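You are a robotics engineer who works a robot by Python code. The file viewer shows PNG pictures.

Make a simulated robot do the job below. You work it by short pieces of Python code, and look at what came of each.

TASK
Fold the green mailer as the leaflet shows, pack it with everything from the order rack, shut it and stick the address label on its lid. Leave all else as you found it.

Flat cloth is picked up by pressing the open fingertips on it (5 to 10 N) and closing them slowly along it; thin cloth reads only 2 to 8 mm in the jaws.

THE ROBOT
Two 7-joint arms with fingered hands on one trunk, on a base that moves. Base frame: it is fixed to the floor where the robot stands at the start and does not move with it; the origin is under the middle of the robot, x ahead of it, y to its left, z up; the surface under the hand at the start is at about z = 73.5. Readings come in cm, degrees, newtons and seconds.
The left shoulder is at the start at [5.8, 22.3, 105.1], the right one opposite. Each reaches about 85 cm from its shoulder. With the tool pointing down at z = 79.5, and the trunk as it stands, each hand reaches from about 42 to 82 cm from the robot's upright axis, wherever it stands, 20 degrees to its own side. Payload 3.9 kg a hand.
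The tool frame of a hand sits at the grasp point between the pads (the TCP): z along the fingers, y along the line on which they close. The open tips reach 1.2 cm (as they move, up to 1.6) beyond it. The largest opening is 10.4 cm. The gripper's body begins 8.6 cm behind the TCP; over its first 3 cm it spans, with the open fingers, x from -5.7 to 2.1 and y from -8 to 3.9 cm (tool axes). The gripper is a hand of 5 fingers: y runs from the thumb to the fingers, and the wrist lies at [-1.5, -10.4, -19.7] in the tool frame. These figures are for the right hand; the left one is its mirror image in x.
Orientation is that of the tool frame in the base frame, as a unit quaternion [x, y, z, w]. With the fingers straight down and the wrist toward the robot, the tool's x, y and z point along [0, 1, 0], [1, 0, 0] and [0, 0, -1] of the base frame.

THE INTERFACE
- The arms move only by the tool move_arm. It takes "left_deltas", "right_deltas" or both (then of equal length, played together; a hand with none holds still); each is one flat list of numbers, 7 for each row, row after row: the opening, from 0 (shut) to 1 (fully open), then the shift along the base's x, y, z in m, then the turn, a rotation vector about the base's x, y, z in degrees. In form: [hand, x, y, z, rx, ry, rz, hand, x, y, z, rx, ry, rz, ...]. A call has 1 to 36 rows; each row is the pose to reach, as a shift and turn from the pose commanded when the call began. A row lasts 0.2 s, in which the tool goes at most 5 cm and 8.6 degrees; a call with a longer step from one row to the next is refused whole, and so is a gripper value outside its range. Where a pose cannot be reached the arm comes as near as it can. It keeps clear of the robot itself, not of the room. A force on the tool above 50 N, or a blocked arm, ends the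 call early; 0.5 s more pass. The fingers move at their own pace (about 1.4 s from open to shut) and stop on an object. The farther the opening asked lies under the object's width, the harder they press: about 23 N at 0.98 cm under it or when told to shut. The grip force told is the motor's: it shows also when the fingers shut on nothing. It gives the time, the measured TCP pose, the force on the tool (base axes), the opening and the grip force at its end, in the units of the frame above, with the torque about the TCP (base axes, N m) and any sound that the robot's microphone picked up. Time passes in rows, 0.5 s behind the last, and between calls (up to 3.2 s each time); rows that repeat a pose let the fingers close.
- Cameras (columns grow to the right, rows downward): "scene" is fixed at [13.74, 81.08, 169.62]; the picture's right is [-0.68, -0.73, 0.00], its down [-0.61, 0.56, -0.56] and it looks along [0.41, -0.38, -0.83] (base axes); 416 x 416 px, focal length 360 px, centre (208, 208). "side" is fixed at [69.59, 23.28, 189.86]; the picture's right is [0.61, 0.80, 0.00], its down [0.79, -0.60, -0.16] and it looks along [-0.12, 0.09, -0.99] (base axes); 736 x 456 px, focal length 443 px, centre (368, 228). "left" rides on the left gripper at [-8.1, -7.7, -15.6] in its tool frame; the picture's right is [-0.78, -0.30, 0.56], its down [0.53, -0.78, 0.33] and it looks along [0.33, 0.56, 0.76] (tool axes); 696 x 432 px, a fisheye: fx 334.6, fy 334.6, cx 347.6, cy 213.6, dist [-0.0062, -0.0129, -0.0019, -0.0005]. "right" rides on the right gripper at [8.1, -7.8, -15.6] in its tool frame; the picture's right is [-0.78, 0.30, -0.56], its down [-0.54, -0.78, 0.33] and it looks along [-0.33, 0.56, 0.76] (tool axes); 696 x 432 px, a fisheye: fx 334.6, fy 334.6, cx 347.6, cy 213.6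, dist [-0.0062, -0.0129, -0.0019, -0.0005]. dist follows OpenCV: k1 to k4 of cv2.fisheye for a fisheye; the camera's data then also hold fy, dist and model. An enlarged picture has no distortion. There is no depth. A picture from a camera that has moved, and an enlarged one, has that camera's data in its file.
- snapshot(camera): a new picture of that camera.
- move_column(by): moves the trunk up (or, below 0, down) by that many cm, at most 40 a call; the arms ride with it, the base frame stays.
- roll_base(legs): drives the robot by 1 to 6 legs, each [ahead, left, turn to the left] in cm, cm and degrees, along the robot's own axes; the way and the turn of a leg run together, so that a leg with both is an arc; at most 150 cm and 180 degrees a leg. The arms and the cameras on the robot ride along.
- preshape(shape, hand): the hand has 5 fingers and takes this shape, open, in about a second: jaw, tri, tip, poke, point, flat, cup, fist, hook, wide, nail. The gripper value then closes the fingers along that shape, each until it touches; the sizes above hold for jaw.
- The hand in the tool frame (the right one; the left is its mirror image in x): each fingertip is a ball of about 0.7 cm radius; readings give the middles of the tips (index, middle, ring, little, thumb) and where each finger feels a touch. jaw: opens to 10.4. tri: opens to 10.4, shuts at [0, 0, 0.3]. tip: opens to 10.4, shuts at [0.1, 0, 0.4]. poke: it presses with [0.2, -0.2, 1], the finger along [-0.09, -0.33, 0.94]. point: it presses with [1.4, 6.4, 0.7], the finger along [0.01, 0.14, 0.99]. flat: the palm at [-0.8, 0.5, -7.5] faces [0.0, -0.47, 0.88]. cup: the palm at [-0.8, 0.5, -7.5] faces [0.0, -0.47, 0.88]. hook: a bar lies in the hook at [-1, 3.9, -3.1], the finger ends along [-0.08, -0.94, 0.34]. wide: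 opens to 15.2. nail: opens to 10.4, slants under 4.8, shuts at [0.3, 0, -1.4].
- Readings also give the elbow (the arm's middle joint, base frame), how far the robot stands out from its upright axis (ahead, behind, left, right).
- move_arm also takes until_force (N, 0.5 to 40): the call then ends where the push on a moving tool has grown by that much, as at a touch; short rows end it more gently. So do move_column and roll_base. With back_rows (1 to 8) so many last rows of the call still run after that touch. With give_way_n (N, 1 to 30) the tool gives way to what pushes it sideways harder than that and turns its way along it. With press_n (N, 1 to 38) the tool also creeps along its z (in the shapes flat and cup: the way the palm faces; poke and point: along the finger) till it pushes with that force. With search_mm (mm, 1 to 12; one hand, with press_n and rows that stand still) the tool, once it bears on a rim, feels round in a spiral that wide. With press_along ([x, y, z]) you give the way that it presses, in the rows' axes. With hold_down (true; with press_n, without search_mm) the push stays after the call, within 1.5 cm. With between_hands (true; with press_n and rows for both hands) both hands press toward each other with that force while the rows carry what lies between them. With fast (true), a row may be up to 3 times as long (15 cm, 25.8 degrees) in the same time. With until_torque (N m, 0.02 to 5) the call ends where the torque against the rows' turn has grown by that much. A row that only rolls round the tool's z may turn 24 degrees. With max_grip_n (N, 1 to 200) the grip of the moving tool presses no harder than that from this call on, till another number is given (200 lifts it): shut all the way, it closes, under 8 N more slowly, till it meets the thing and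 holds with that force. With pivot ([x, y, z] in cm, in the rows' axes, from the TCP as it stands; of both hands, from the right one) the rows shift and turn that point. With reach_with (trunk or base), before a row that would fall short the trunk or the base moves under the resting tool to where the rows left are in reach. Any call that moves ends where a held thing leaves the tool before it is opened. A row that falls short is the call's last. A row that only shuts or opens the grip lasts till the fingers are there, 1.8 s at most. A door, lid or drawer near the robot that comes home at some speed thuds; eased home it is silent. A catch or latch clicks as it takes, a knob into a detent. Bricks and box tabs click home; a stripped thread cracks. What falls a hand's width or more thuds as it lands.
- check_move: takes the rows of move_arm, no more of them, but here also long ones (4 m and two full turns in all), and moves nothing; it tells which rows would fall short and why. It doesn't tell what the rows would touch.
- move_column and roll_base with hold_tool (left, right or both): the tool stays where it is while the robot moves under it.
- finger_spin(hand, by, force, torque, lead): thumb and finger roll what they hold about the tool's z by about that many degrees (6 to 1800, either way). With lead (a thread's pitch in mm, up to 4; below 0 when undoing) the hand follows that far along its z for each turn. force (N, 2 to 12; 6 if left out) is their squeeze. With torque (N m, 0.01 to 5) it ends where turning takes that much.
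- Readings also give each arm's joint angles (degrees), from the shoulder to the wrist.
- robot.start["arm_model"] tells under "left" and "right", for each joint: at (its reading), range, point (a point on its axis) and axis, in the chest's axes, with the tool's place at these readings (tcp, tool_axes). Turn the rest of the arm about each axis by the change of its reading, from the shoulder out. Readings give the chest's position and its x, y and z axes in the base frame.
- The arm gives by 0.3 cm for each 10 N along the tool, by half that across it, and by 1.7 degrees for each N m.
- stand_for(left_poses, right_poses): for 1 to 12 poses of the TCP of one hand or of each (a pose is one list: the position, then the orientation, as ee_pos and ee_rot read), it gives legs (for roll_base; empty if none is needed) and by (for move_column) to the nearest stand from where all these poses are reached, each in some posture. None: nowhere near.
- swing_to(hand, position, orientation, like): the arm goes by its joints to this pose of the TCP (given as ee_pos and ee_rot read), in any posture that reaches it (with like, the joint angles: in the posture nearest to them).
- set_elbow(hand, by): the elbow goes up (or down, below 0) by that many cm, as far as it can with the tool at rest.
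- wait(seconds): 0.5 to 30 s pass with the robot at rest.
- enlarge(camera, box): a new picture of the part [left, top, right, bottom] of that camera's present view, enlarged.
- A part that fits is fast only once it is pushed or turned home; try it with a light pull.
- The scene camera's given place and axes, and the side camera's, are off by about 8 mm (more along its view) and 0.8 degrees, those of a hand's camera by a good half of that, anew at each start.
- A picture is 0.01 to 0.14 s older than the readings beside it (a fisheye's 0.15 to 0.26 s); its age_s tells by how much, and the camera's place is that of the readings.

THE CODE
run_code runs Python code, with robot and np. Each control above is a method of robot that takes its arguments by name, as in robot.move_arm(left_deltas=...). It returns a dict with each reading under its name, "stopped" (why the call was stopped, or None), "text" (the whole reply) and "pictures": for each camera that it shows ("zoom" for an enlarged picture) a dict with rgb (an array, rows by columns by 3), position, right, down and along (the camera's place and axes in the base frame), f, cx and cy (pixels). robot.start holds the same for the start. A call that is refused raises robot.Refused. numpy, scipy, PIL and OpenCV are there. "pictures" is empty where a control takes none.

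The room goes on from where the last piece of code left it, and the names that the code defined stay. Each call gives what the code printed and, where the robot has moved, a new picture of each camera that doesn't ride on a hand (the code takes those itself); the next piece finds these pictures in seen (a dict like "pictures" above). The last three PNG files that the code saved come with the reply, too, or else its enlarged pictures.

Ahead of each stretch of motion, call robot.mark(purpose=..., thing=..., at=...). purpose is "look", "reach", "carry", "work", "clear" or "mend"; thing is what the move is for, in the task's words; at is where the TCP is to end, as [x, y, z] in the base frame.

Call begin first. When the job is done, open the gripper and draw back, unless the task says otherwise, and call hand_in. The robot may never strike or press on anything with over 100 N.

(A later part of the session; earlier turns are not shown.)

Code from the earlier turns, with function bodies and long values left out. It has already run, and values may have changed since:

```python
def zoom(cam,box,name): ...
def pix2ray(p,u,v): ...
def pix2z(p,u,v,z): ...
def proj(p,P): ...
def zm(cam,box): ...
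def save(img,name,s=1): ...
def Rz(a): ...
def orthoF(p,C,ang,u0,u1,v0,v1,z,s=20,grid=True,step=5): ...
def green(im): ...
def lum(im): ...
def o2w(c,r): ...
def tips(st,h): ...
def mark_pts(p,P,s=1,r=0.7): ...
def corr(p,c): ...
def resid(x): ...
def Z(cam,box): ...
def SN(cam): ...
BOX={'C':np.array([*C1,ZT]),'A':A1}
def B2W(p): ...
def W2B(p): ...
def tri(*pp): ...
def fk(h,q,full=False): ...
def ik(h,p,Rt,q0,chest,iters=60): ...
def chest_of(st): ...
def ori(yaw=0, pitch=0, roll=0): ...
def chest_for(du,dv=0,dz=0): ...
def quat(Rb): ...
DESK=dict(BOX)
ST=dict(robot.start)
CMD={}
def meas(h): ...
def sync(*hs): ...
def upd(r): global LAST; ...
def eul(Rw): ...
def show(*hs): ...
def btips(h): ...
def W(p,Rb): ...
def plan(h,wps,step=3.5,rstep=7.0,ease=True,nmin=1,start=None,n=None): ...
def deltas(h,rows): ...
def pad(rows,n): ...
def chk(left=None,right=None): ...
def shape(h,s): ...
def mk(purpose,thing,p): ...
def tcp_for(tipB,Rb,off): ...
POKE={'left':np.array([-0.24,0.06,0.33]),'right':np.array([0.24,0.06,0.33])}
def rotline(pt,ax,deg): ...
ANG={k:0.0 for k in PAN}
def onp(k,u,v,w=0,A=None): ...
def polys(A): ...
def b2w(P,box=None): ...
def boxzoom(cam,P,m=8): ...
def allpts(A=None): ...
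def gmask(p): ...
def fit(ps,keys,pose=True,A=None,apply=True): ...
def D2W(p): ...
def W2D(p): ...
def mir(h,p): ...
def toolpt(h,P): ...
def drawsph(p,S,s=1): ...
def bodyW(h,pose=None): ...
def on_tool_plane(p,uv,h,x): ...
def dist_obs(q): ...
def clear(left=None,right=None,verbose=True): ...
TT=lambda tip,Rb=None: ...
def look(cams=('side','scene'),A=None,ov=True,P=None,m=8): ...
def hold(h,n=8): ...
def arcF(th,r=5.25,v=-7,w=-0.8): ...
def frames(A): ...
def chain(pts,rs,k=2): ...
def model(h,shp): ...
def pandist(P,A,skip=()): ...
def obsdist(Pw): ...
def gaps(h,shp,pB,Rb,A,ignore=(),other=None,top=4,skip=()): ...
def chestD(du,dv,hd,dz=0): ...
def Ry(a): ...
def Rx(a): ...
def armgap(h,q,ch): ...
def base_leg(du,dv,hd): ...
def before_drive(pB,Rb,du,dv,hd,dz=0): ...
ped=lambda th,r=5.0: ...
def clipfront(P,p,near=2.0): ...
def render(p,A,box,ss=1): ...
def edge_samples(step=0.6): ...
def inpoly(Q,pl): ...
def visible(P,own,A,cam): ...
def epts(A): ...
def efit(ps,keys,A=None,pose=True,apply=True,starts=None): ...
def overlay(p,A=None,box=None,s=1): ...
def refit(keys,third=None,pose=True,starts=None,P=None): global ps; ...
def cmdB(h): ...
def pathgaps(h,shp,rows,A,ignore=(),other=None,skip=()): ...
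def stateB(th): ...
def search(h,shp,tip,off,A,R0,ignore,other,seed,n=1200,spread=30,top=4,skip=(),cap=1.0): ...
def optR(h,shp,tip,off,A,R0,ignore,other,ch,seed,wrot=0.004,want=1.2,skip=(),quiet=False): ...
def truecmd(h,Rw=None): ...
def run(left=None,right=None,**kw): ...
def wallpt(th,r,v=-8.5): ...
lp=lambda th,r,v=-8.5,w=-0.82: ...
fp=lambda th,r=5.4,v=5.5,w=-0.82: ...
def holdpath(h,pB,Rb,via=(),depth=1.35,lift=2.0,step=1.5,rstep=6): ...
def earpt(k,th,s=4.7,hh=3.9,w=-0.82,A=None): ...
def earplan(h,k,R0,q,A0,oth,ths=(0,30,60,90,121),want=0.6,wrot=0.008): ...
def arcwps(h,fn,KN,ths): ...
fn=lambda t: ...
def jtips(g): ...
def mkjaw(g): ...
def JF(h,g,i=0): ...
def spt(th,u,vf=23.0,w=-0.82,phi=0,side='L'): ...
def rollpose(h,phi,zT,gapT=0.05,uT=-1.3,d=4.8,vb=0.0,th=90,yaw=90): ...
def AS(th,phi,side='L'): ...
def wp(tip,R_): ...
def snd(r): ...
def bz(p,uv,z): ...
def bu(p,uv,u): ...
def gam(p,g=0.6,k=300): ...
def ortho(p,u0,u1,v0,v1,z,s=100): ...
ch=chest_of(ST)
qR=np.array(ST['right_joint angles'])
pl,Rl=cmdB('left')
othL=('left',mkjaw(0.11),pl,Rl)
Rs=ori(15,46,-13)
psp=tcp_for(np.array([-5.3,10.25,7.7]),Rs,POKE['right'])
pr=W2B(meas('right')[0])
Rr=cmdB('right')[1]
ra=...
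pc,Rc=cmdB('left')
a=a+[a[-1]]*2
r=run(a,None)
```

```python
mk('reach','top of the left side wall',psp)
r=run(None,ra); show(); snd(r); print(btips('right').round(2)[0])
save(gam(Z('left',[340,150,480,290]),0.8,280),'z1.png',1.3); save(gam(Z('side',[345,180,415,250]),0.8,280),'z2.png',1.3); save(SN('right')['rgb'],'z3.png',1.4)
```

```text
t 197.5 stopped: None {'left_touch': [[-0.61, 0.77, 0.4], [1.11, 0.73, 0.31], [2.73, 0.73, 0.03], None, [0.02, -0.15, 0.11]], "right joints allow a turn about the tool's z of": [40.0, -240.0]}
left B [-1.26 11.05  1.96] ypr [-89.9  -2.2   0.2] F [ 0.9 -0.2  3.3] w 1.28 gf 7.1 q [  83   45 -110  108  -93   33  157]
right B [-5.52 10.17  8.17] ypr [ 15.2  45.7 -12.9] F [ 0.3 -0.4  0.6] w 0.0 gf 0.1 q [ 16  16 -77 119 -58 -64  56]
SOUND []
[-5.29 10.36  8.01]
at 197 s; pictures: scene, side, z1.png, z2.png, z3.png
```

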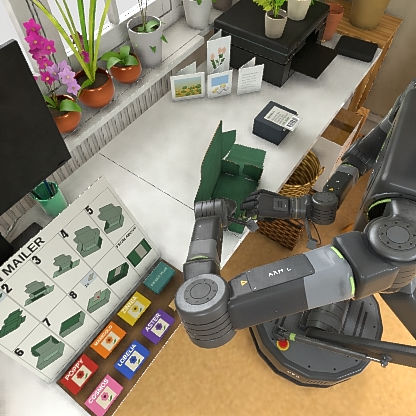

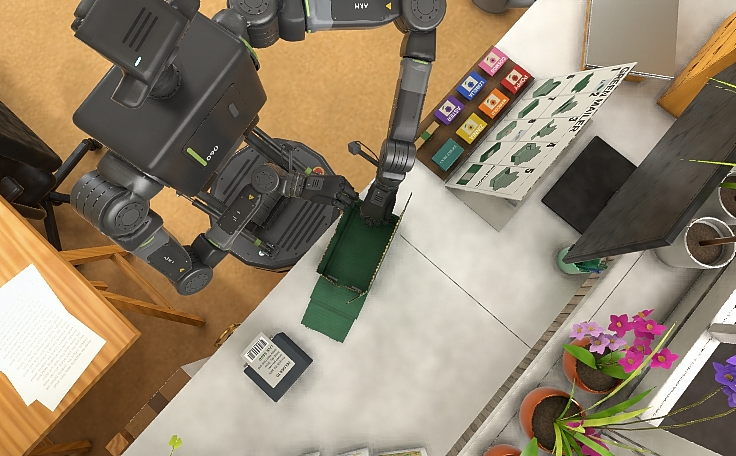

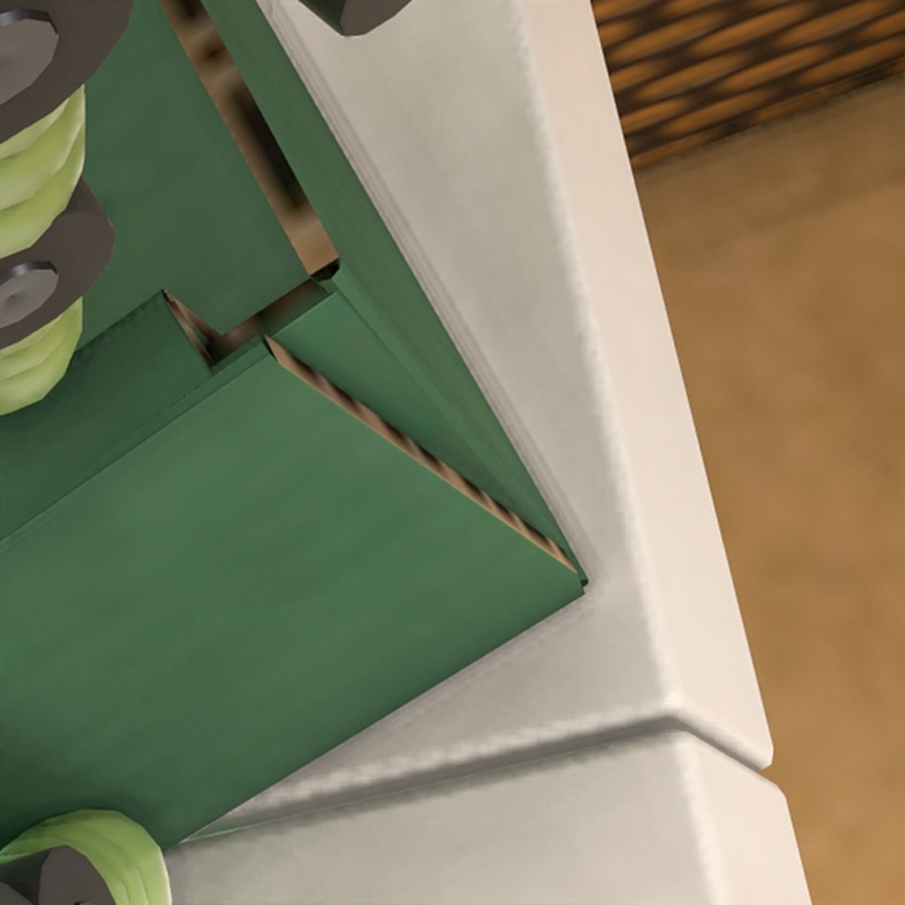

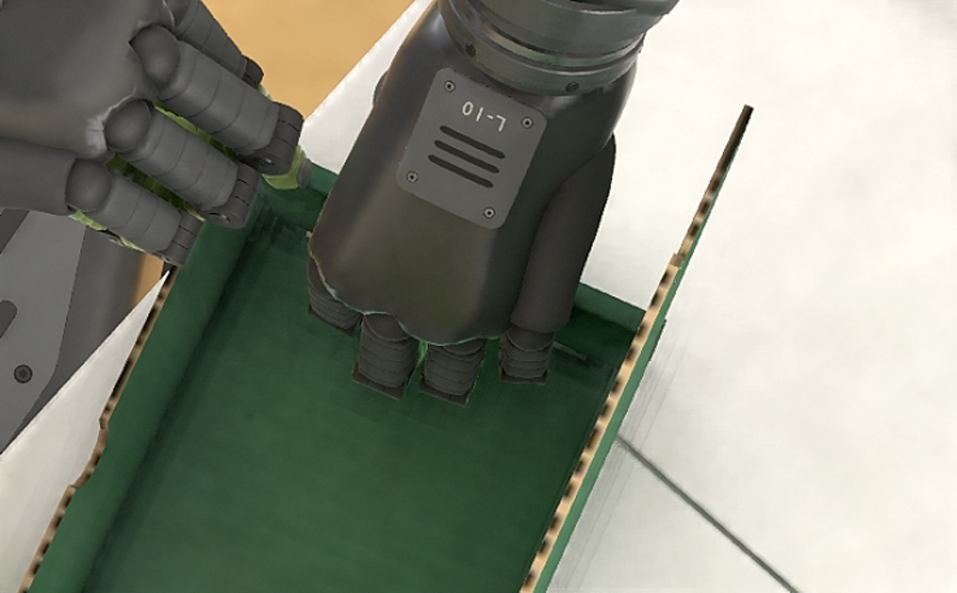

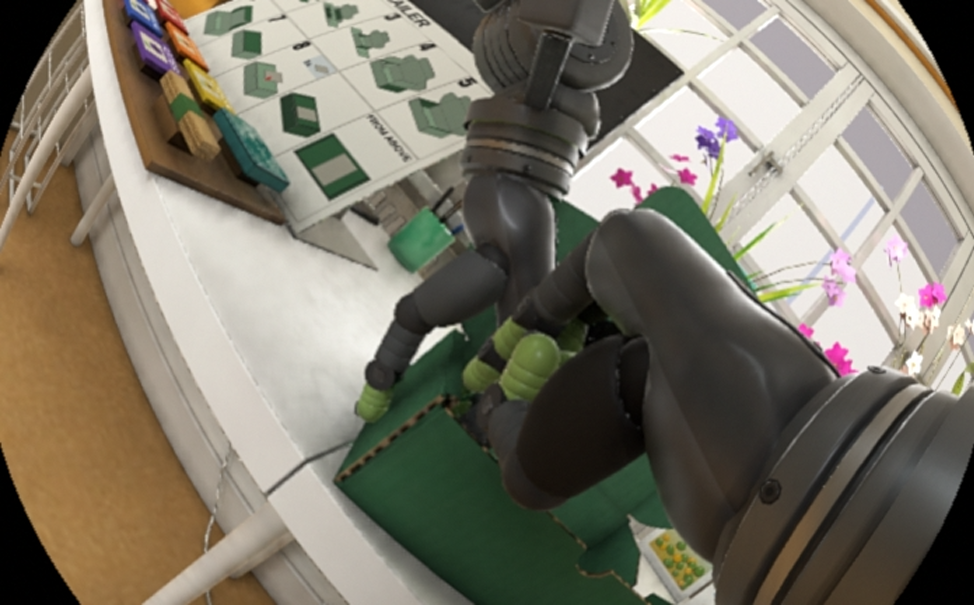

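```python
pc,Rc=cmdB('right')
a=plan('right',[(pc+[0.1,0,-1.9],Rc)],step=0.3,ease=False); a=a+[a[-1]]*2
mk('work','press the left tabs into their slots',pc+[0,0,-0.6])
r=run(None,a); show(); snd(r); print([k for k in r if not k.startswith(('left_','right_'))]); print(btips('right').round(2)[0])
save(gam(Z('left',[340,150,480,290]),0.8,280),'z1.png',1.3); save(gam(Z('side',[365,195,405,235]),0.6,330),'z2.png',1.3)
```

```text
t 199.8 stopped: None {'left_mean force': [1.17, 1.95, 1.68], 'left_touch': [[-0.61, 0.82, 0.34], [1.09, 0.76, 0.25], [2.75, 0.74, 0.07], None, [0.0, -0.18, 0.17]], 'right_mean force': [-2.57, -3.77, 12.94], 'right_touch': [[0.4, 0.55, 0.98], None, None, None, None], "right joints allow a turn about the tool's z of": [40.0, -190.0]}
left B [-1.22 11.15  1.87] ypr [-89.9  -2.2   0.2] F [1.3 0.9 0.7] w 1.27 gf 7.7 q [  83   45 -110  108  -93   33  157]
right B [-5.65 10.08  7.28] ypr [ 15.1  46.6 -12.7] F [-5.1 -2.  12.4] w 0.0 gf 0.0 q [ 15  17 -77 117 -61 -62  60]
SOUND []
['stopped', 'text', 'time_s', "right joints allow a turn about the tool's z of", 'trunk travel left (down, up)', 'robot x, y, heading', 'stands out', 'chest position', 'chest axes', 'pictures']
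[-5.05 10.46  7.31]
at 200 s; pictures: scene, side, z1.png, z2.png
```

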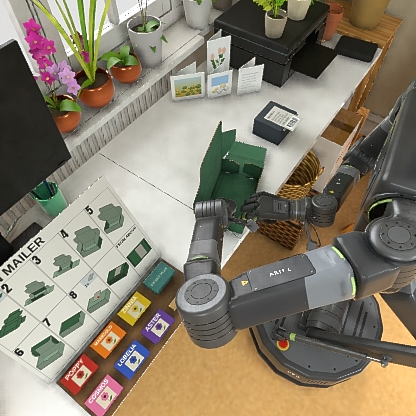

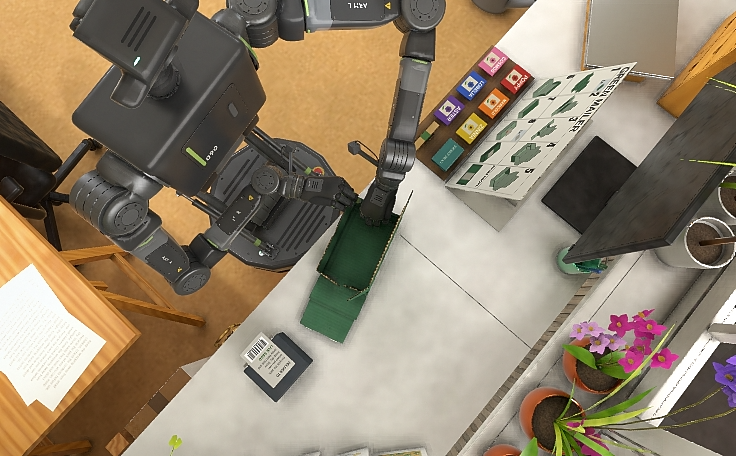

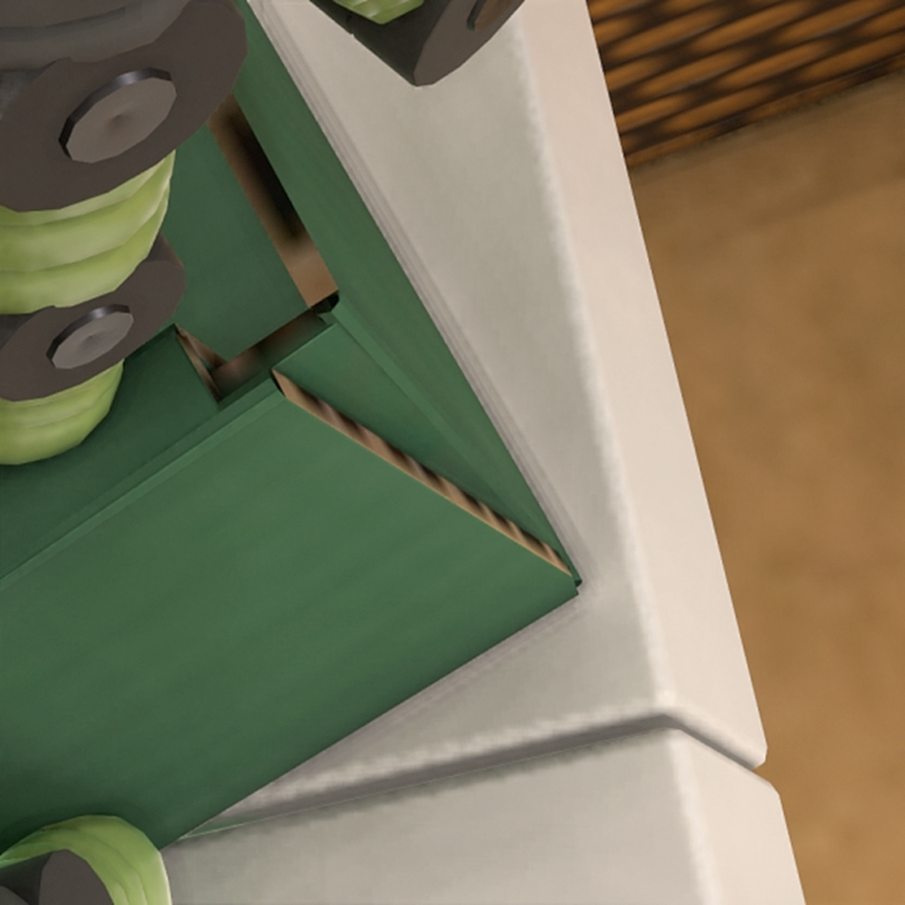

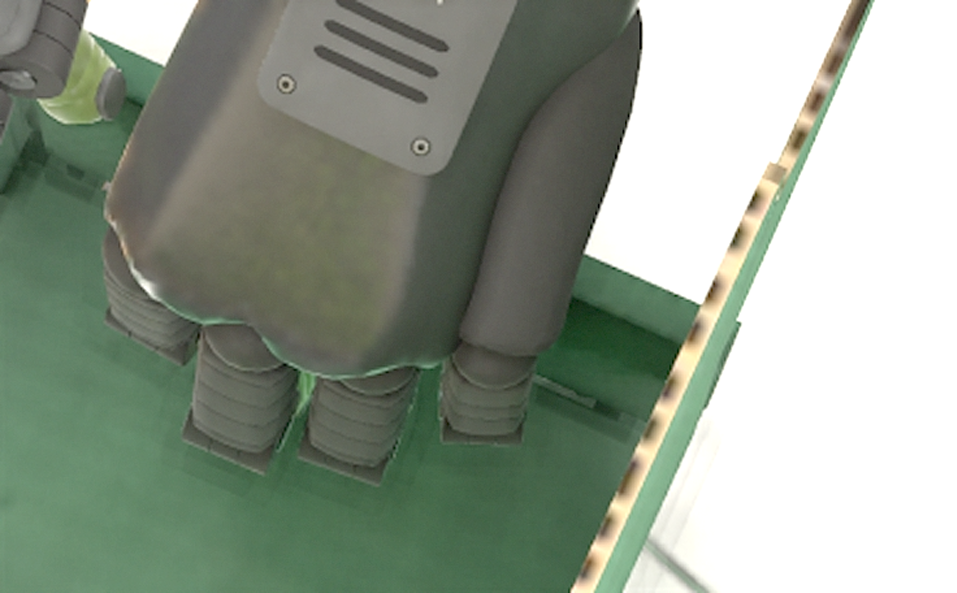

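```python
pc,Rc=cmdB('right'); print(pc)
a=plan('right',[(pc+[-0.2,-0.4,-1.3],Rc)],step=0.3,ease=False); a=a+[a[-1]]*2
r=run(None,a); show(); snd(r); print([k for k in r if not k.startswith(('left_','right_'))]); print(btips('right').round(2)[0])
save(gam(Z('left',[340,150,480,290]),0.8,280),'z1.png',1.3); save(gam(Z('side',[365,195,405,235]),0.6,330),'z2.png',1.3)
```

```text
[-5.43873197  9.91972092  6.56475412]
t 201.8 stopped: None {'left_mean force': [0.26, 1.28, 1.99], 'left_touch': [[-0.71, 0.75, 0.47], [1.12, 0.67, 0.36], [2.69, 0.68, 0.04], [4.19, 0.64, -1.21], [-0.08, -0.26, 0.05]], 'right_mean force': [-1.02, -3.32, 17.87], 'right_touch': [[0.83, 0.0, -1.71], None, None, None, None], "right joints allow a turn about the tool's z of": [40.0, -250.0], 'heard': 'click, click'}
left B [-1.39 10.92  1.93] ypr [-89.9  -2.1   0. ] F [-1.  -0.6  4.6] w 1.28 gf 7.9 q [  83   45 -110  108  -93   33  157]
right B [-5.45  9.23  5.78] ypr [ 14.9  46.1 -12.8] F [ 3.9 -3.   8.9] w 0.0 gf 0.0 q [ 14  18 -77 115 -62 -60  62]
SOUND ['heard: click, click']
['stopped', 'text', 'time_s', "right joints allow a turn about the tool's z of", 'trunk travel left (down, up)', 'robot x, y, heading', 'stands out', 'chest position', 'chest axes', 'heard', 'pictures']
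[-5.93  9.39  5.08]
at 202 s; pictures: scene, side, z1.png, z2.png
```

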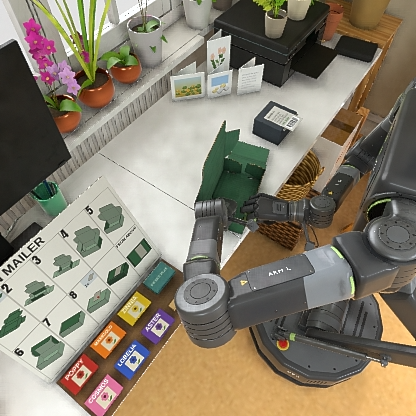

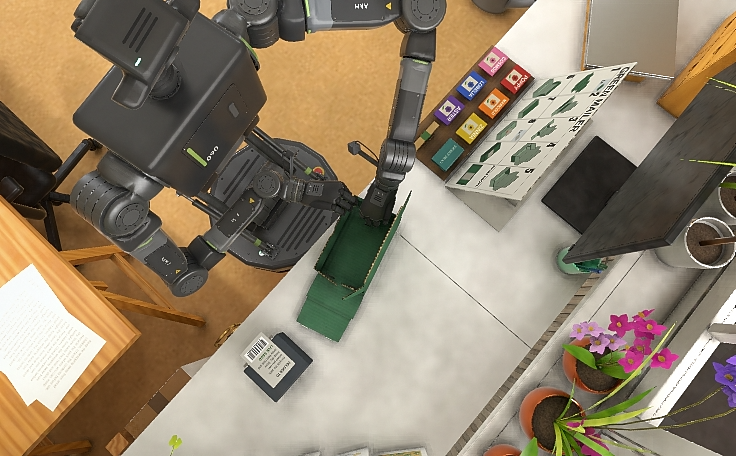

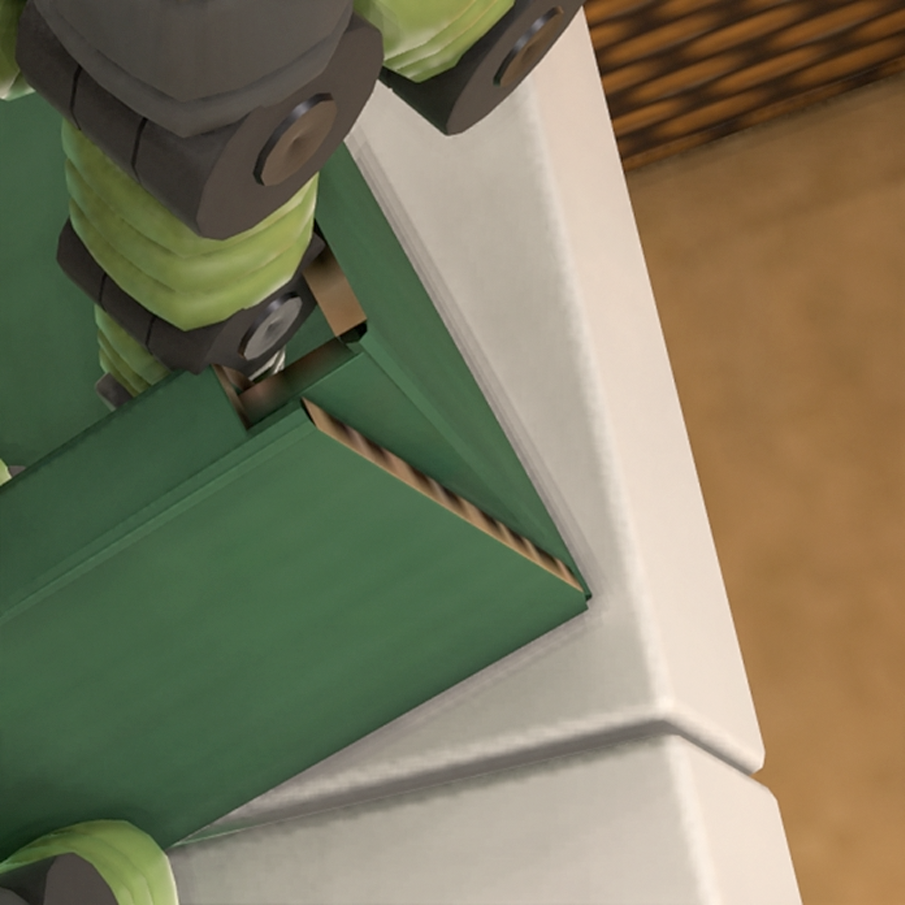

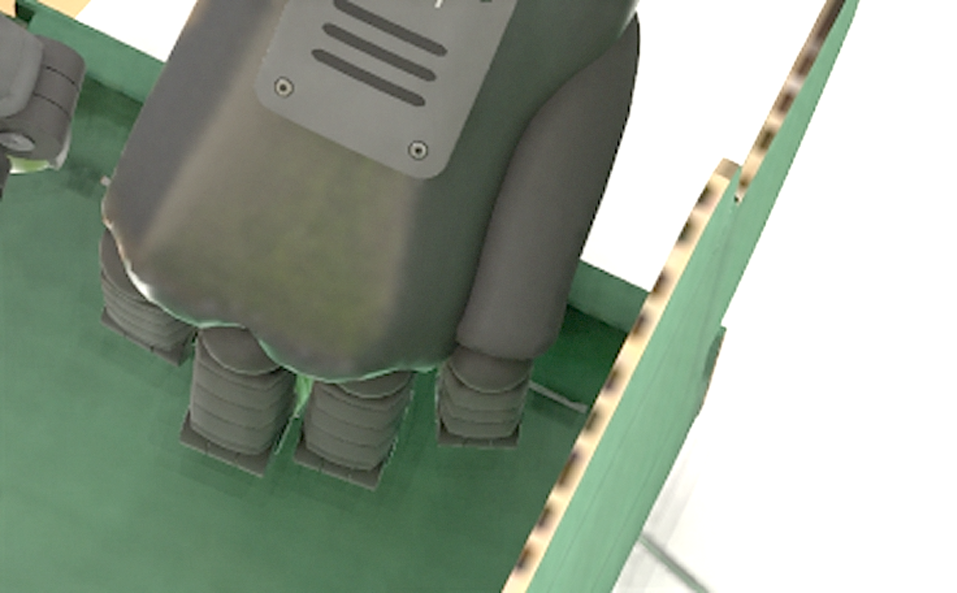

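```python
pm=W2B(meas('right')[0]); Rc=cmdB('right')[1]
a=plan('right',[(pm+[0.2,-0.9,0.8],Rc),((-5.0,5.5,9.5),ori(13,48,-10)),((-4.5,0,11.5),ori(10,52,-6))],step=1.6,rstep=6)
print(pathgaps('right','poke',a[2:],ANG,other=othL))
mk('clear','left side wall',W2B(a[-1][0]))
r=run(None,a); show(); snd(r)
ANG.update(sideL=90,spineL=85,innerL=95)
refit(['front','back','lid','wingR','earFR','earBR'],starts=[{},dict(back=93,lid=0)])
save(gam(Z('side',[345,185,415,255]),0.6,330),'z3.png',1.3)
```

```text
[(0.34, 'other', 'i6', 0), (1.55, 'front', 't4', 0), (2.28, 'innerL', 'i5', 0), (2.28, 'spineL', 'i5', 0), (2.62, 'earFL', 'i6', 0)]
t 204.3 stopped: None {'left_touch': [[-0.59, 0.71, 0.31], [1.14, 0.71, 0.36], [2.69, 0.58, 0.05], None, [-0.09, -0.25, 0.22]], "right joints allow a turn about the tool's z of": [60.0, -200.0]}
left B [-1.27 11.01  1.83] ypr [-89.9  -2.2   0.3] F [0.  1.1 1.6] w 1.18 gf 5.8 q [  83   45 -110  108  -93   33  157]
right B [-4.47  0.05 11.49] ypr [10.3 52.2 -5.9] F [1.1 0.3 0.1] w 0.0 gf 0.1 q [ 14  33 -70 129 -62 -59  72]
SOUND []
efit 0.118 box in desk frame [-7.14 -0.77  0.  ] 17.9 {'front': 83, 'back': 92, 'lid': -2, 'wingR': 35, 'earFR': 83, 'earBR': 88}
at 204 s; pictures: scene, side, z1.png, z2.png, z3.png
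```

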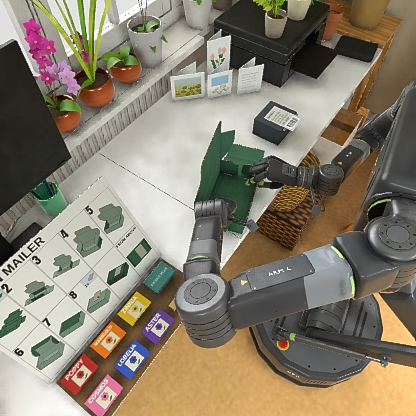

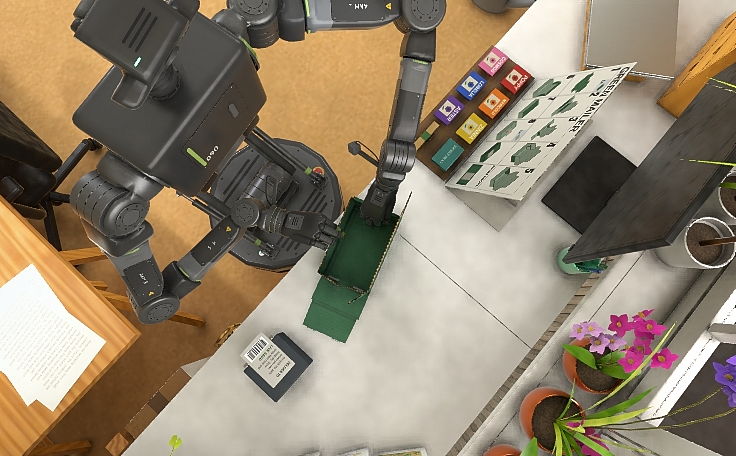

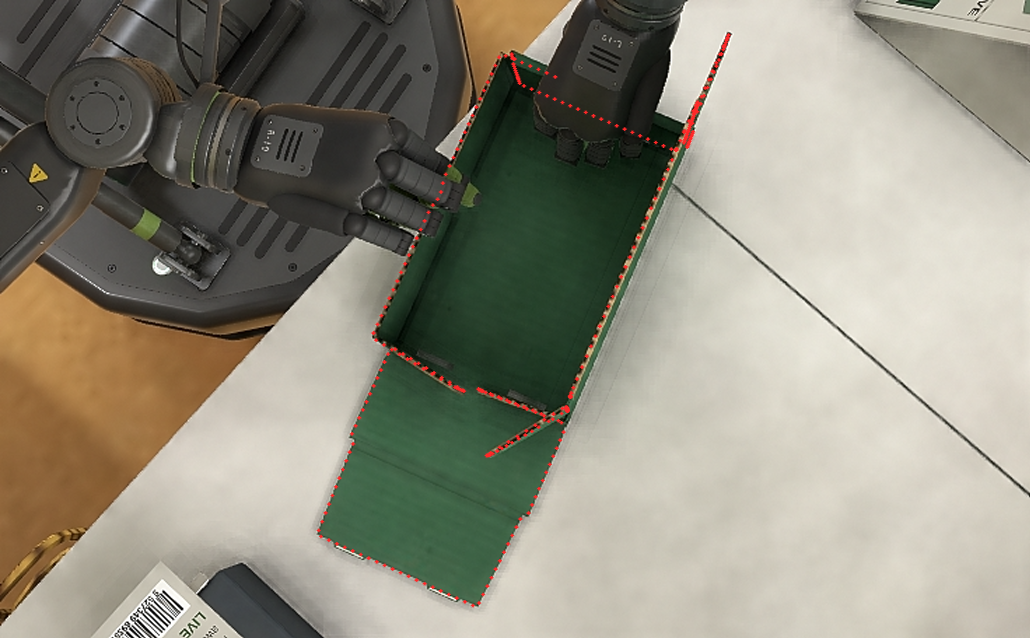

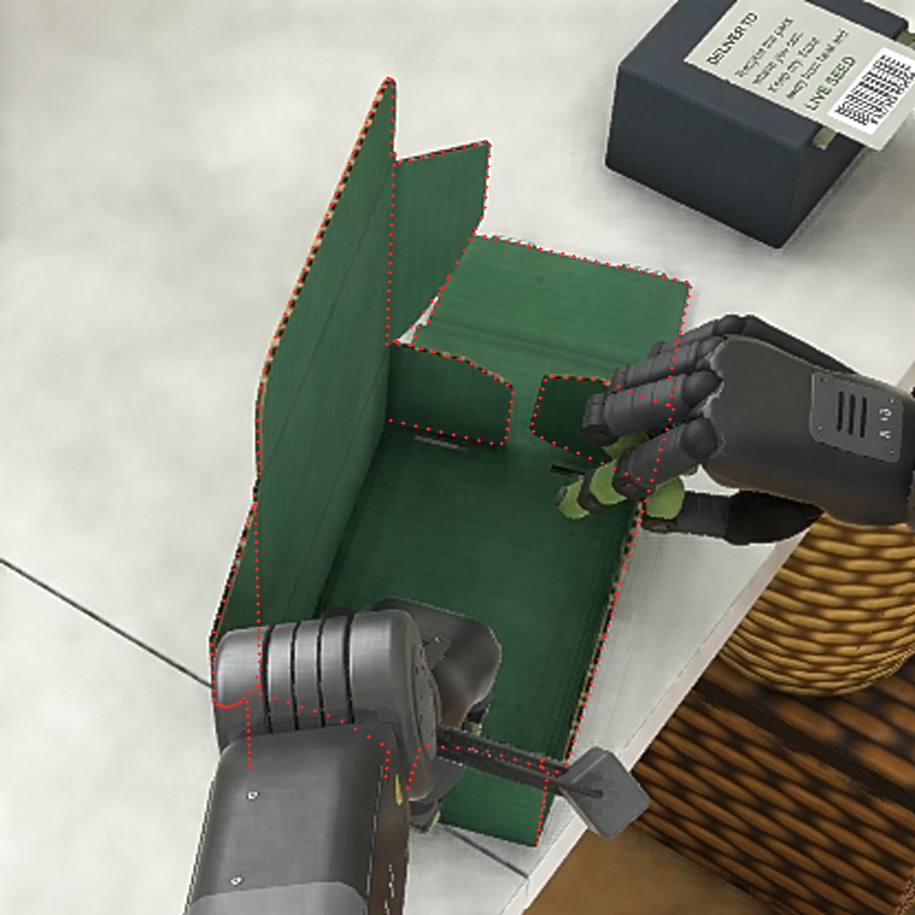

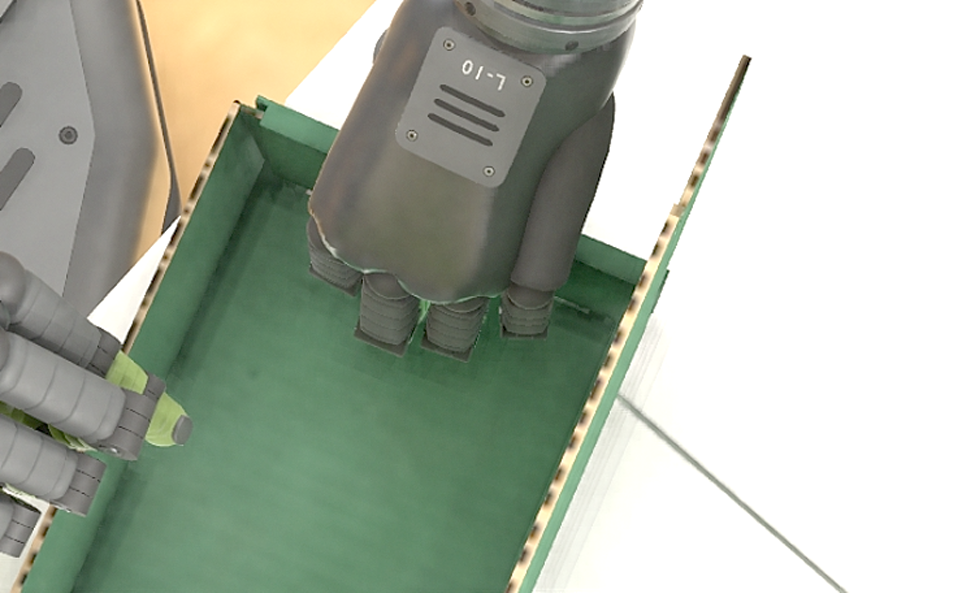

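```python
BOXA=dict(BOX); ch=chest_of(ST); qL=np.array(ST['left_joint angles']); qR=np.array(ST['right_joint angles'])
pl,Rl=cmdB('left'); print(pl,eul(CMD['left'][1]))
def mirR(R_): return (-R_[0],R_[1],-R_[2])
for yaw,cv in ((0,2.0),(-6,0.0),(-6,-3.0),(-12,-2)):
    cu=-20.0+6.07*np.cos(np.radians(yaw))-24.44*np.sin(np.radians(yaw))
    BOX.update(C=D2W(np.array([cu,cv,0])),A=DESK['A']+yaw); print('== yaw',yaw,'centre',round(cu,1),cv)
    q,ep,er,_=ik('left',*W(pl,Rl),qL,ch,100); print(' pinch',q.round(),round(ep,1),round(er,1))
    q=qR; g=0.55
    for th,u,R_ in ((-9,-5.1,(-18+(16+yaw),77,0)),(20,-5.0,(-21+(16+yaw)*0.5,73,0)),(50,-4.8,(-50,60,0)),(84,-2.1,(-86,46,0))):
        Rb=ori(*mirR(R_)); pB=tcp_for(spt(th,u,22.6,side='R'),Rb,JF('right',g)); q,ep,er,_=ik('right',*W(pB,Rb),q,ch,150)
        print(' ',th,q.round(),round(ep,1),round(er,1),armgap('right',q,ch)[0],gaps('right',mkjaw(g),pB,Rb,dict(ANG,sideR=max(th,0),wingR=-5),top=2,skip=('innerR','spineR','sideR')))
    pB,Rb,g_,_=rollpose('right',180,2.2); q,ep,er,_=ik('right',*W(pB,Rb),q,ch,150); print('  pinchR',q.round(),round(ep,1))
BOX.update(BOXA)
```

```text
[-1.51987821 10.86515092  1.95380493] [-91.88352301  -2.42609141   0.        ]
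== yaw 0 centre -13.9 2.0
 pinch [  83.   50. -110.  108.  -75.   41.  123.] 0.0 0.0
  -9 [  -7.   30.  -69.   77. -115.  -99.  136.] 0.0 0.0 (20.6, 'desk') [(0.72, 'desk', 'm6'), (9.7, 'disp', 'r6')]
  20 [  -8.   46.  -71.   99. -115.  -88.  132.] 0.0 0.0 (18.7, 'desk') [(2.78, 'desk', 'm6'), (8.86, 'disp', 'l6')]
  50 [   7.   73.  -77.  117. -123.  -56.  154.] 0.0 0.0 (11.6, 'desk') [(3.24, 'desk', 't6'), (7.51, 'earFR', 'i6')]
  84 [ 102.   60. -145.  117. -131.  -45.  170.] 7.4 24.3 (5.7, 'disp') [(3.21, 'disp', 'b0'), (3.44, 'wingR', 'l6')]
  pinchR [  64.   47.  -89.  120. -113.   49.  170.] 0.0
== yaw -6 centre -11.4 0.0
 pinch [  83.   42. -108.   98.  -68.   46.  114.] 0.0 0.0
  -9 [  -7.   32.  -68.   77. -114.  -99.  137.] 0.0 0.0 (20.4, 'desk') [(0.5, 'desk', 'm6'), (8.77, 'disp', 'r6')]
  20 [  -9.   46.  -70.   99. -114.  -90.  132.] 0.0 0.0 (18.8, 'desk') [(2.61, 'desk', 't6'), (8.06, 'disp', 'r6')]
  50 [   3.   72.  -75.  118. -118.  -60.  149.] 0.0 0.0 (13.0, 'desk') [(3.06, 'desk', 't6'), (7.51, 'earFR', 'i6')]
  84 [ 100.   66. -145.  117. -130.  -43.  170.] 5.8 21.0 (5.3, 'disp') [(3.44, 'wingR', 'l6'), (3.99, 'disp', 'b0')]
  pinchR [  53.   50.  -76.  120. -116.   54.  170.] 0.0
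== yaw -6 centre -11.4 -3.0
 pinch [  83.   38. -108.   99.  -71.   45.  120.] 0.0 0.0
  -9 [  -8.   35.  -68.   78. -113. -100.  140.] 0.0 0.0 (20.4, 'desk') [(0.5, 'desk', 'm6'), (7.6, 'disp', 'r6')]
  20 [ -10.   49.  -69.   98. -113.  -91.  135.] 0.0 0.0 (18.8, 'desk') [(2.61, 'desk', 't6'), (6.72, 'disp', 'r6')]
  50 [   1.   76.  -74.  116. -120.  -63.  154.] 0.0 0.0 (13.0, 'desk') [(3.06, 'desk', 't6'), (5.5, 'disp', 'l6')]
  84 [ 104.   72. -145.  117. -140.  -44.  170.] 8.1 31.2 (6.5, 'disp') [(3.44, 'wingR', 'l6'), (3.92, 'disp', 'b2')]
  pinchR [  67.   56.  -93.  121. -111.   43.  170.] 0.0
== yaw -12 centre -9.0 -2
 pinch [  82.   34. -105.   88.  -63.   53.  106.] 0.0 0.0
  -9 [  -7.   33.  -68.   77. -114.  -99.  138.] 0.0 0.0 (20.2, 'desk') [(0.3, 'desk', 'm6'), (8.07, 'disp', 'r6')]
  20 [ -10.   45.  -69.   99. -112.  -91.  131.] 0.0 0.0 (18.9, 'desk') [(2.44, 'desk', 't6'), (7.42, 'disp', 'r6')]
  50 [  -1.   72.  -73.  119. -113.  -63.  144.] 0.0 0.0 (14.2, 'desk') [(2.88, 'desk', 't6'), (6.59, 'disp', 'l6')]
  84 [  98.   70. -145.  118. -128.  -41.  170.] 3.9 16.3 (5.3, 'disp') [(3.44, 'wingR', 'l6'), (4.26, 'disp', 'b2')]
  pinchR [  42.   50.  -63.  120. -119.   59.  170.] 0.0
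at 204 s; pictures: none, as the robot has not moved
```

```python
pl=np.array([cmdB('left')[0][0],10.9,1.98]); Rl=cmdB('left')[1]
BOXB={'C':D2W(np.array([-11.4,0.3,0])),'A':DESK['A']-6}
def inbox(box,p,Rb): 
    """pose given in another box frame, expressed in the current one"""
    return W2B(box['C']+Rz(box['A'])@np.array(p,float)),Rz(box['A']-BOX['A'])@Rb
def lerpbox(a,b,t): return {'C':a['C']*(1-t)+b['C']*t,'A':a['A']*(1-t)+b['A']*t}
l0=[(*CMD['left'],0.0)]*2
l1=plan('left',[(*inbox(lerpbox(BOXA,BOXB,t),pl,Rl),0.0) for t in (0.33,0.66,1.0)],step=0.9,rstep=2.6,start=l0[-1]); print(len(l1))
def wingpt(a,s=4.2,uf=18.4,w=0.82,A=None): return onp('wingR',uf,-(9.7+s),w,dict(A or ANG,wingR=a))
print(wingpt(35).round(1),wingpt(0).round(1),wingpt(-15,A=dict(ANG,back=83,lid=-8)).round(1))
BOX.update(BOXB); ch=chest_of(ST)
for R_ in ((20,65,0),(35,60,0),(10,70,0),(0,60,0)):
    Rb=ori(*R_); out=[]
    for a_,A_ in ((35,ANG),(0,dict(ANG,back=85,lid=-6)),(-15,dict(ANG,back=83,lid=-8))):
        pB=tcp_for(wingpt(a_,A=A_),Rb,POKE['right']); q,ep,er,_=ik('right',*W(pB,Rb),qR,ch,100); out.append((gaps('right','poke',pB,Rb,dict(A_,wingR=a_),('i6','i5'),None,2),q.round().astype(int).tolist()))
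    print(R_,*out,sep='\n   ')
BOX.update(BOXA)
```

```text
11
[  3.4 -12.7  11.8] [  5.7 -13.9  11.8] [  9.1 -14.   11.5]
(20, 65, 0)
   ([(0.67, 'wingR', 'm2'), (3.89, 'earFR', 't2')], [4, 45, -63, 126, -87, -64, 102])
   ([(1.28, 'wingR', 'i4'), (3.77, 'lid', 'i4')], [8, 47, -59, 123, -82, -61, 105])
   ([(1.32, 'wingR', 'i4'), (3.45, 'lid', 'i4')], [9, 47, -58, 121, -81, -59, 107])
(35, 60, 0)
   ([(0.07, 'wingR', 'm2'), (4.2, 'lid', 'i4')], [8, 57, -61, 129, -82, -49, 112])
   ([(1.16, 'wingR', 'i4'), (3.9, 'lid', 'i4')], [11, 58, -57, 125, -80, -45, 117])
   ([(1.26, 'wingR', 'i4'), (3.63, 'lid', 'i4')], [12, 57, -56, 122, -80, -43, 119])
(10, 70, 0)
   ([(1.01, 'wingR', 'i4'), (2.64, 'earFR', 't2')], [3, 36, -63, 120, -94, -73, 99])
   ([(1.36, 'wingR', 'i4'), (3.58, 'front', 'b8')], [7, 38, -60, 118, -89, -70, 102])
   ([(1.34, 'wingR', 'i4'), (2.03, 'front', 'b8')], [8, 38, -59, 116, -88, -69, 103])
(0, 60, 0)
   ([(0.89, 'wingR', 'i4'), (3.14, 'earFR', 't2')], [3, 28, -62, 124, -83, -80, 83])
   ([(1.11, 'wingR', 'i4'), (3.36, 'lid', 'i4')], [7, 31, -58, 123, -77, -77, 85])
   ([(1.06, 'wingR', 'i4'), (3.05, 'lid', 'i3')], [8, 31, -57, 121, -75, -76, 86])
at 204 s; pictures: none, as the robot has not moved
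```

```python
Rw=ori(10,62,0); pw0=tcp_for(wingpt(35)+[-1.6,0.3,0],Rw,POKE['right'])
rel=[(0.0,(-3.5,-2.5,12.0),ori(10,54,-4)),(0.33,(-2,-6.5,12.3),ori(12,57,-2)),(0.66,(-0.3,-10,12.1),ori(12,60,0)),(1.0,pw0,Rw)]
for t,p_,R_ in rel: print(gaps('right','poke',np.array(p_),R_,ANG,top=2))
r0=plan('right',[rel[0][1:]],n=2,ease=False)
r1=plan('right',[inbox(lerpbox(BOXA,BOXB,t),p_,R_) for t,p_,R_ in rel[1:]],start=r0[-1],n=len(l1))
clear(l0+l1,r0+r1); c_=chk(l0+l1,r0+r1)
if 'every row' in c_:
    mk('carry','slide the mailer so its right panel overhangs the desk edge',W2B(l1[-1][0]))
    r=run(l0+l1,r0+r1); BOX.update(BOXB); show(); snd(r)
    refit([]); refit(['front','back','lid','wingR'])
    c=b2w(np.array([[-6.07,-24.44,0.2],[-6.75,-17.5,0.2],[-6.68,-10.85,0.2]])); print([W2D(x).round(2) for x in c])
```

```text
[(4.3, 'front', 't3'), (8.22, 'earFR', 'l4')]
[(3.79, 'front', 't2'), (4.94, 'earFR', 't2')]
[(3.12, 'front', 't2'), (3.29, 'earFR', 't2')]
[(1.48, 'wingR', 'i6'), (3.39, 'earFR', 't2')]
left end q [ 75.  44. -97.  98. -75.  53. 116.] elbow D [-29.  41.  32.] ikerr 0.0
right end q [ -0.  35. -61. 127. -86. -71.  89.] elbow D [-41. -45.  12.] ikerr 0.0
near: {} arms (12.0, 0, 5, 5)
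check: every row is in reach
left fingertips at the last pose, as now bent (base frame): [[50.1, 39.0, 75.1], [51.8, 39.1, 75.1], [53.5, 39.3, 75.4], [54.9, 39.4, 76.6], [50.5, 41.1, 75.3]]
right fingertips at the last pose, as now bent (base frame): [[55.9, 17.4, 85.3], [51.7, 15.1, 87.2], [51.3, 13.3, 87.4], [50.9, 11.9, 87.5], [51.8, 16.7, 87.0]]
t 208.0 stopped: None {'left_touch': [[-0.85, 0.96, 0.48], [0.94, 0.64, 0.34], [2.64, 0.18, 0.02], None, [-0.13, -0.22, 0.08]], "left joints allow a turn about the tool's z of": [320.0, -30.0], "right joints allow a turn about the tool's z of": [80.0, -90.0]}
left B [-1.45 10.99  1.89] ypr [-91.4  -2.2   0.1] F [ 0.8 -0.6 -0.2] w 0.91 gf 22.9 q [  80   44 -104   99  -71   48  115]
right B [  1.46 -12.68  11.93] ypr [10.3 62.   0. ] F [-0.6  0.4 -0.2] w 0.0 gf 0.0 q [  2  37 -64 127 -85 -74  90]
SOUND []
efit 0.111 box in desk frame [-9.35  0.51  0.  ] 5.1 {}
efit 0.11 box in desk frame [-9.35  0.5   0.  ] 5.1 {'front': 83, 'back': 91, 'lid': 0, 'wingR': 35}
[array([-13.21, -24.38,   0.2 ]), array([-14.51, -17.53,   0.2 ]), array([-15.03, -10.9 ,   0.2 ])]
at 208 s; pictures: scene, side, z1.png, z2.png
```

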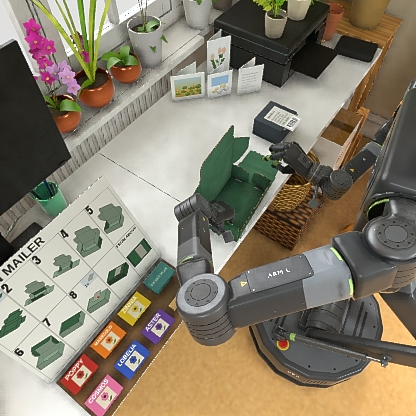

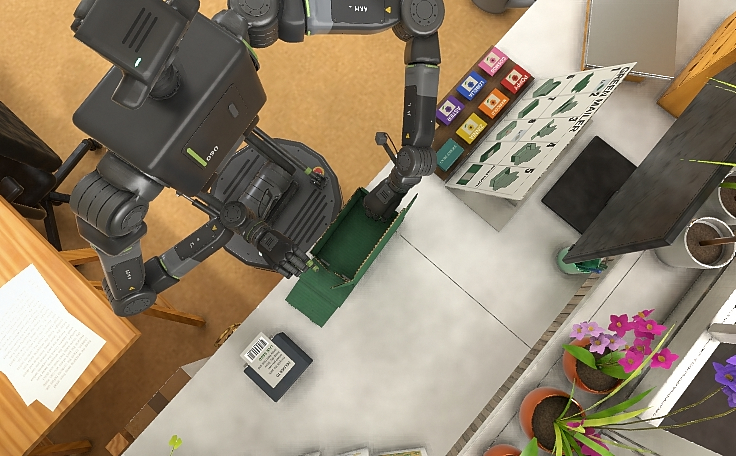

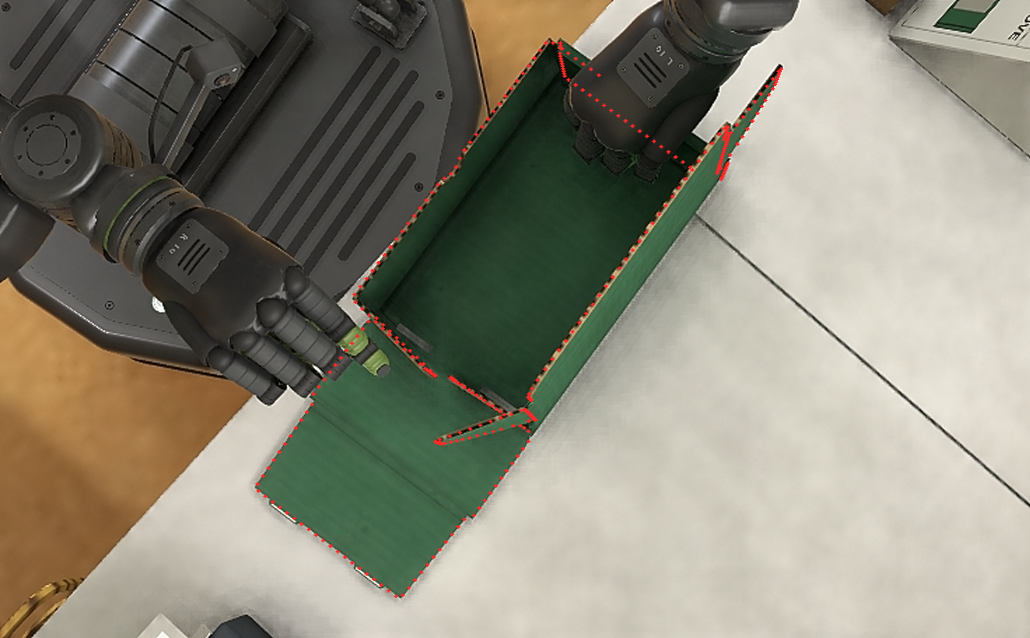

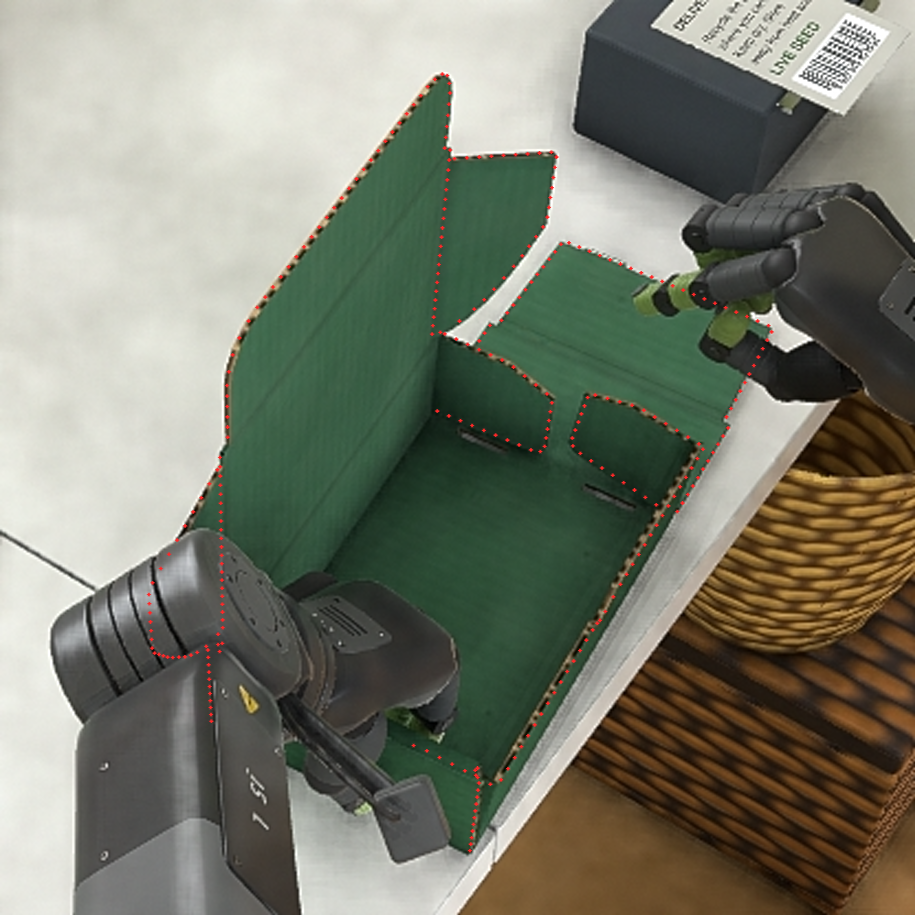

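```python
show(); print(gaps('left',mkjaw(0.2),*cmdB('left'),ANG,('i6','i5','m6','m5','r6','r5','t6','t5','l6'),None))
mk('mend','square the mailer in the left jaw',cmdB('left')[0])
r=run([(*CMD['left'],0.24)],None); show(); snd(r)
p_=Z('scene',[200,175,260,235]); save(gam(p_),'z3.png',2.0)
r=run([(*CMD['left'],0.0)]*2,None); show(); snd(r); print(r['left_fingertips'])
BOXC=dict(BOX)
BOX.update(lerpbox(BOXC,BOXB,0.6)); refit([]); refit(['front','back','lid','wingR'])
c=b2w(np.array([[-6.07,-24.44,0.2],[-6.75,-17.5,0.2],[-6.68,-10.85,0.2]])); print([W2D(x).round(2) for x in c])
```

```text
t 208.0 stopped: None {'left_touch': [[-0.85, 0.96, 0.48], [0.94, 0.64, 0.34], [2.64, 0.18, 0.02], None, [-0.13, -0.22, 0.08]], "left joints allow a turn about the tool's z of": [320.0, -30.0], "right joints allow a turn about the tool's z of": [80.0, -90.0]}
left B [-1.35 11.04  1.89] ypr [-102.5   -2.2    0.1] F [ 0.6 -0.7 -0.2] w 0.91 gf 22.9 q [  80   44 -104   99  -71   48  115]
right B [ -3.08 -12.74  11.93] ypr [-0.8 62.   0. ] F [-0.5  0.5 -0.2] w 0.0 gf 0.0 q [  2  37 -64 127 -85 -74  90]
[(1.15, 'innerL', 'i4'), (1.19, 'spineL', 'i1'), (1.5, 'earFL', 'i4'), (1.53, 'wingL', 'b1')]
t 209.2 stopped: None {'left_mean force': [-0.21, 0.02, 0.15], 'right_mean force': [0.19, -0.1, 0.2], "left joints allow a turn about the tool's z of": [320.0, -30.0]}
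left B [-1.34 10.98  1.88] ypr [-102.6   -2.2    0.1] F [-0.2 -0.5 -0.2] w 2.42 gf 0.0 q [  80   44 -104   99  -71   48  115]
right B [ -3.08 -12.74  11.94] ypr [-0.8 62.   0. ] F [-1.2 -0.2 -0.2] w 0.0 gf 0.0 q [  2  37 -64 127 -85 -74  90]
SOUND []
t 210.8 stopped: None {'left_mean force': [0.23, -0.12, 0.07], 'left_touch': [[-0.78, 0.72, 0.47], [0.95, 0.23, 0.37], [2.69, -0.05, 0.07], None, [-0.1, -0.43, 0.36]], 'right_mean force': [-0.02, 0.14, 0.06], "left joints allow a turn about the tool's z of": [320.0, -30.0]}
left B [-1.34 10.99  1.89] ypr [-102.6   -2.2    0.1] F [ 0.7 -0.2  0.3] w 0.32 gf 22.8 q [  80   44 -104   99  -71   48  115]
right B [ -3.08 -12.74  11.94] ypr [-0.9 61.8 -0.1] F [ 0.   0.1 -0.1] w 0.0 gf 0.0 q [  2  37 -64 127 -85 -74  90]
SOUND []
[[-0.79, 1.12, 0.41], [1.03, 0.8, 0.21], [2.84, 0.52, 0.01], [4.2, 0.66, -1.25], [-0.07, -0.96, 0.29]]
efit 0.106 box in desk frame [-9.54  0.57  0.  ] 4.3 {}
efit 0.109 box in desk frame [-9.55  0.59  0.  ] 4.3 {'front': 83, 'back': 91, 'lid': 0, 'wingR': 35}
[array([-13.76, -24.24,   0.2 ]), array([-14.96, -17.37,   0.2 ]), array([-15.39, -10.74,   0.2 ])]
at 211 s; pictures: scene, side, z3.png, z1.png, z2.png
```

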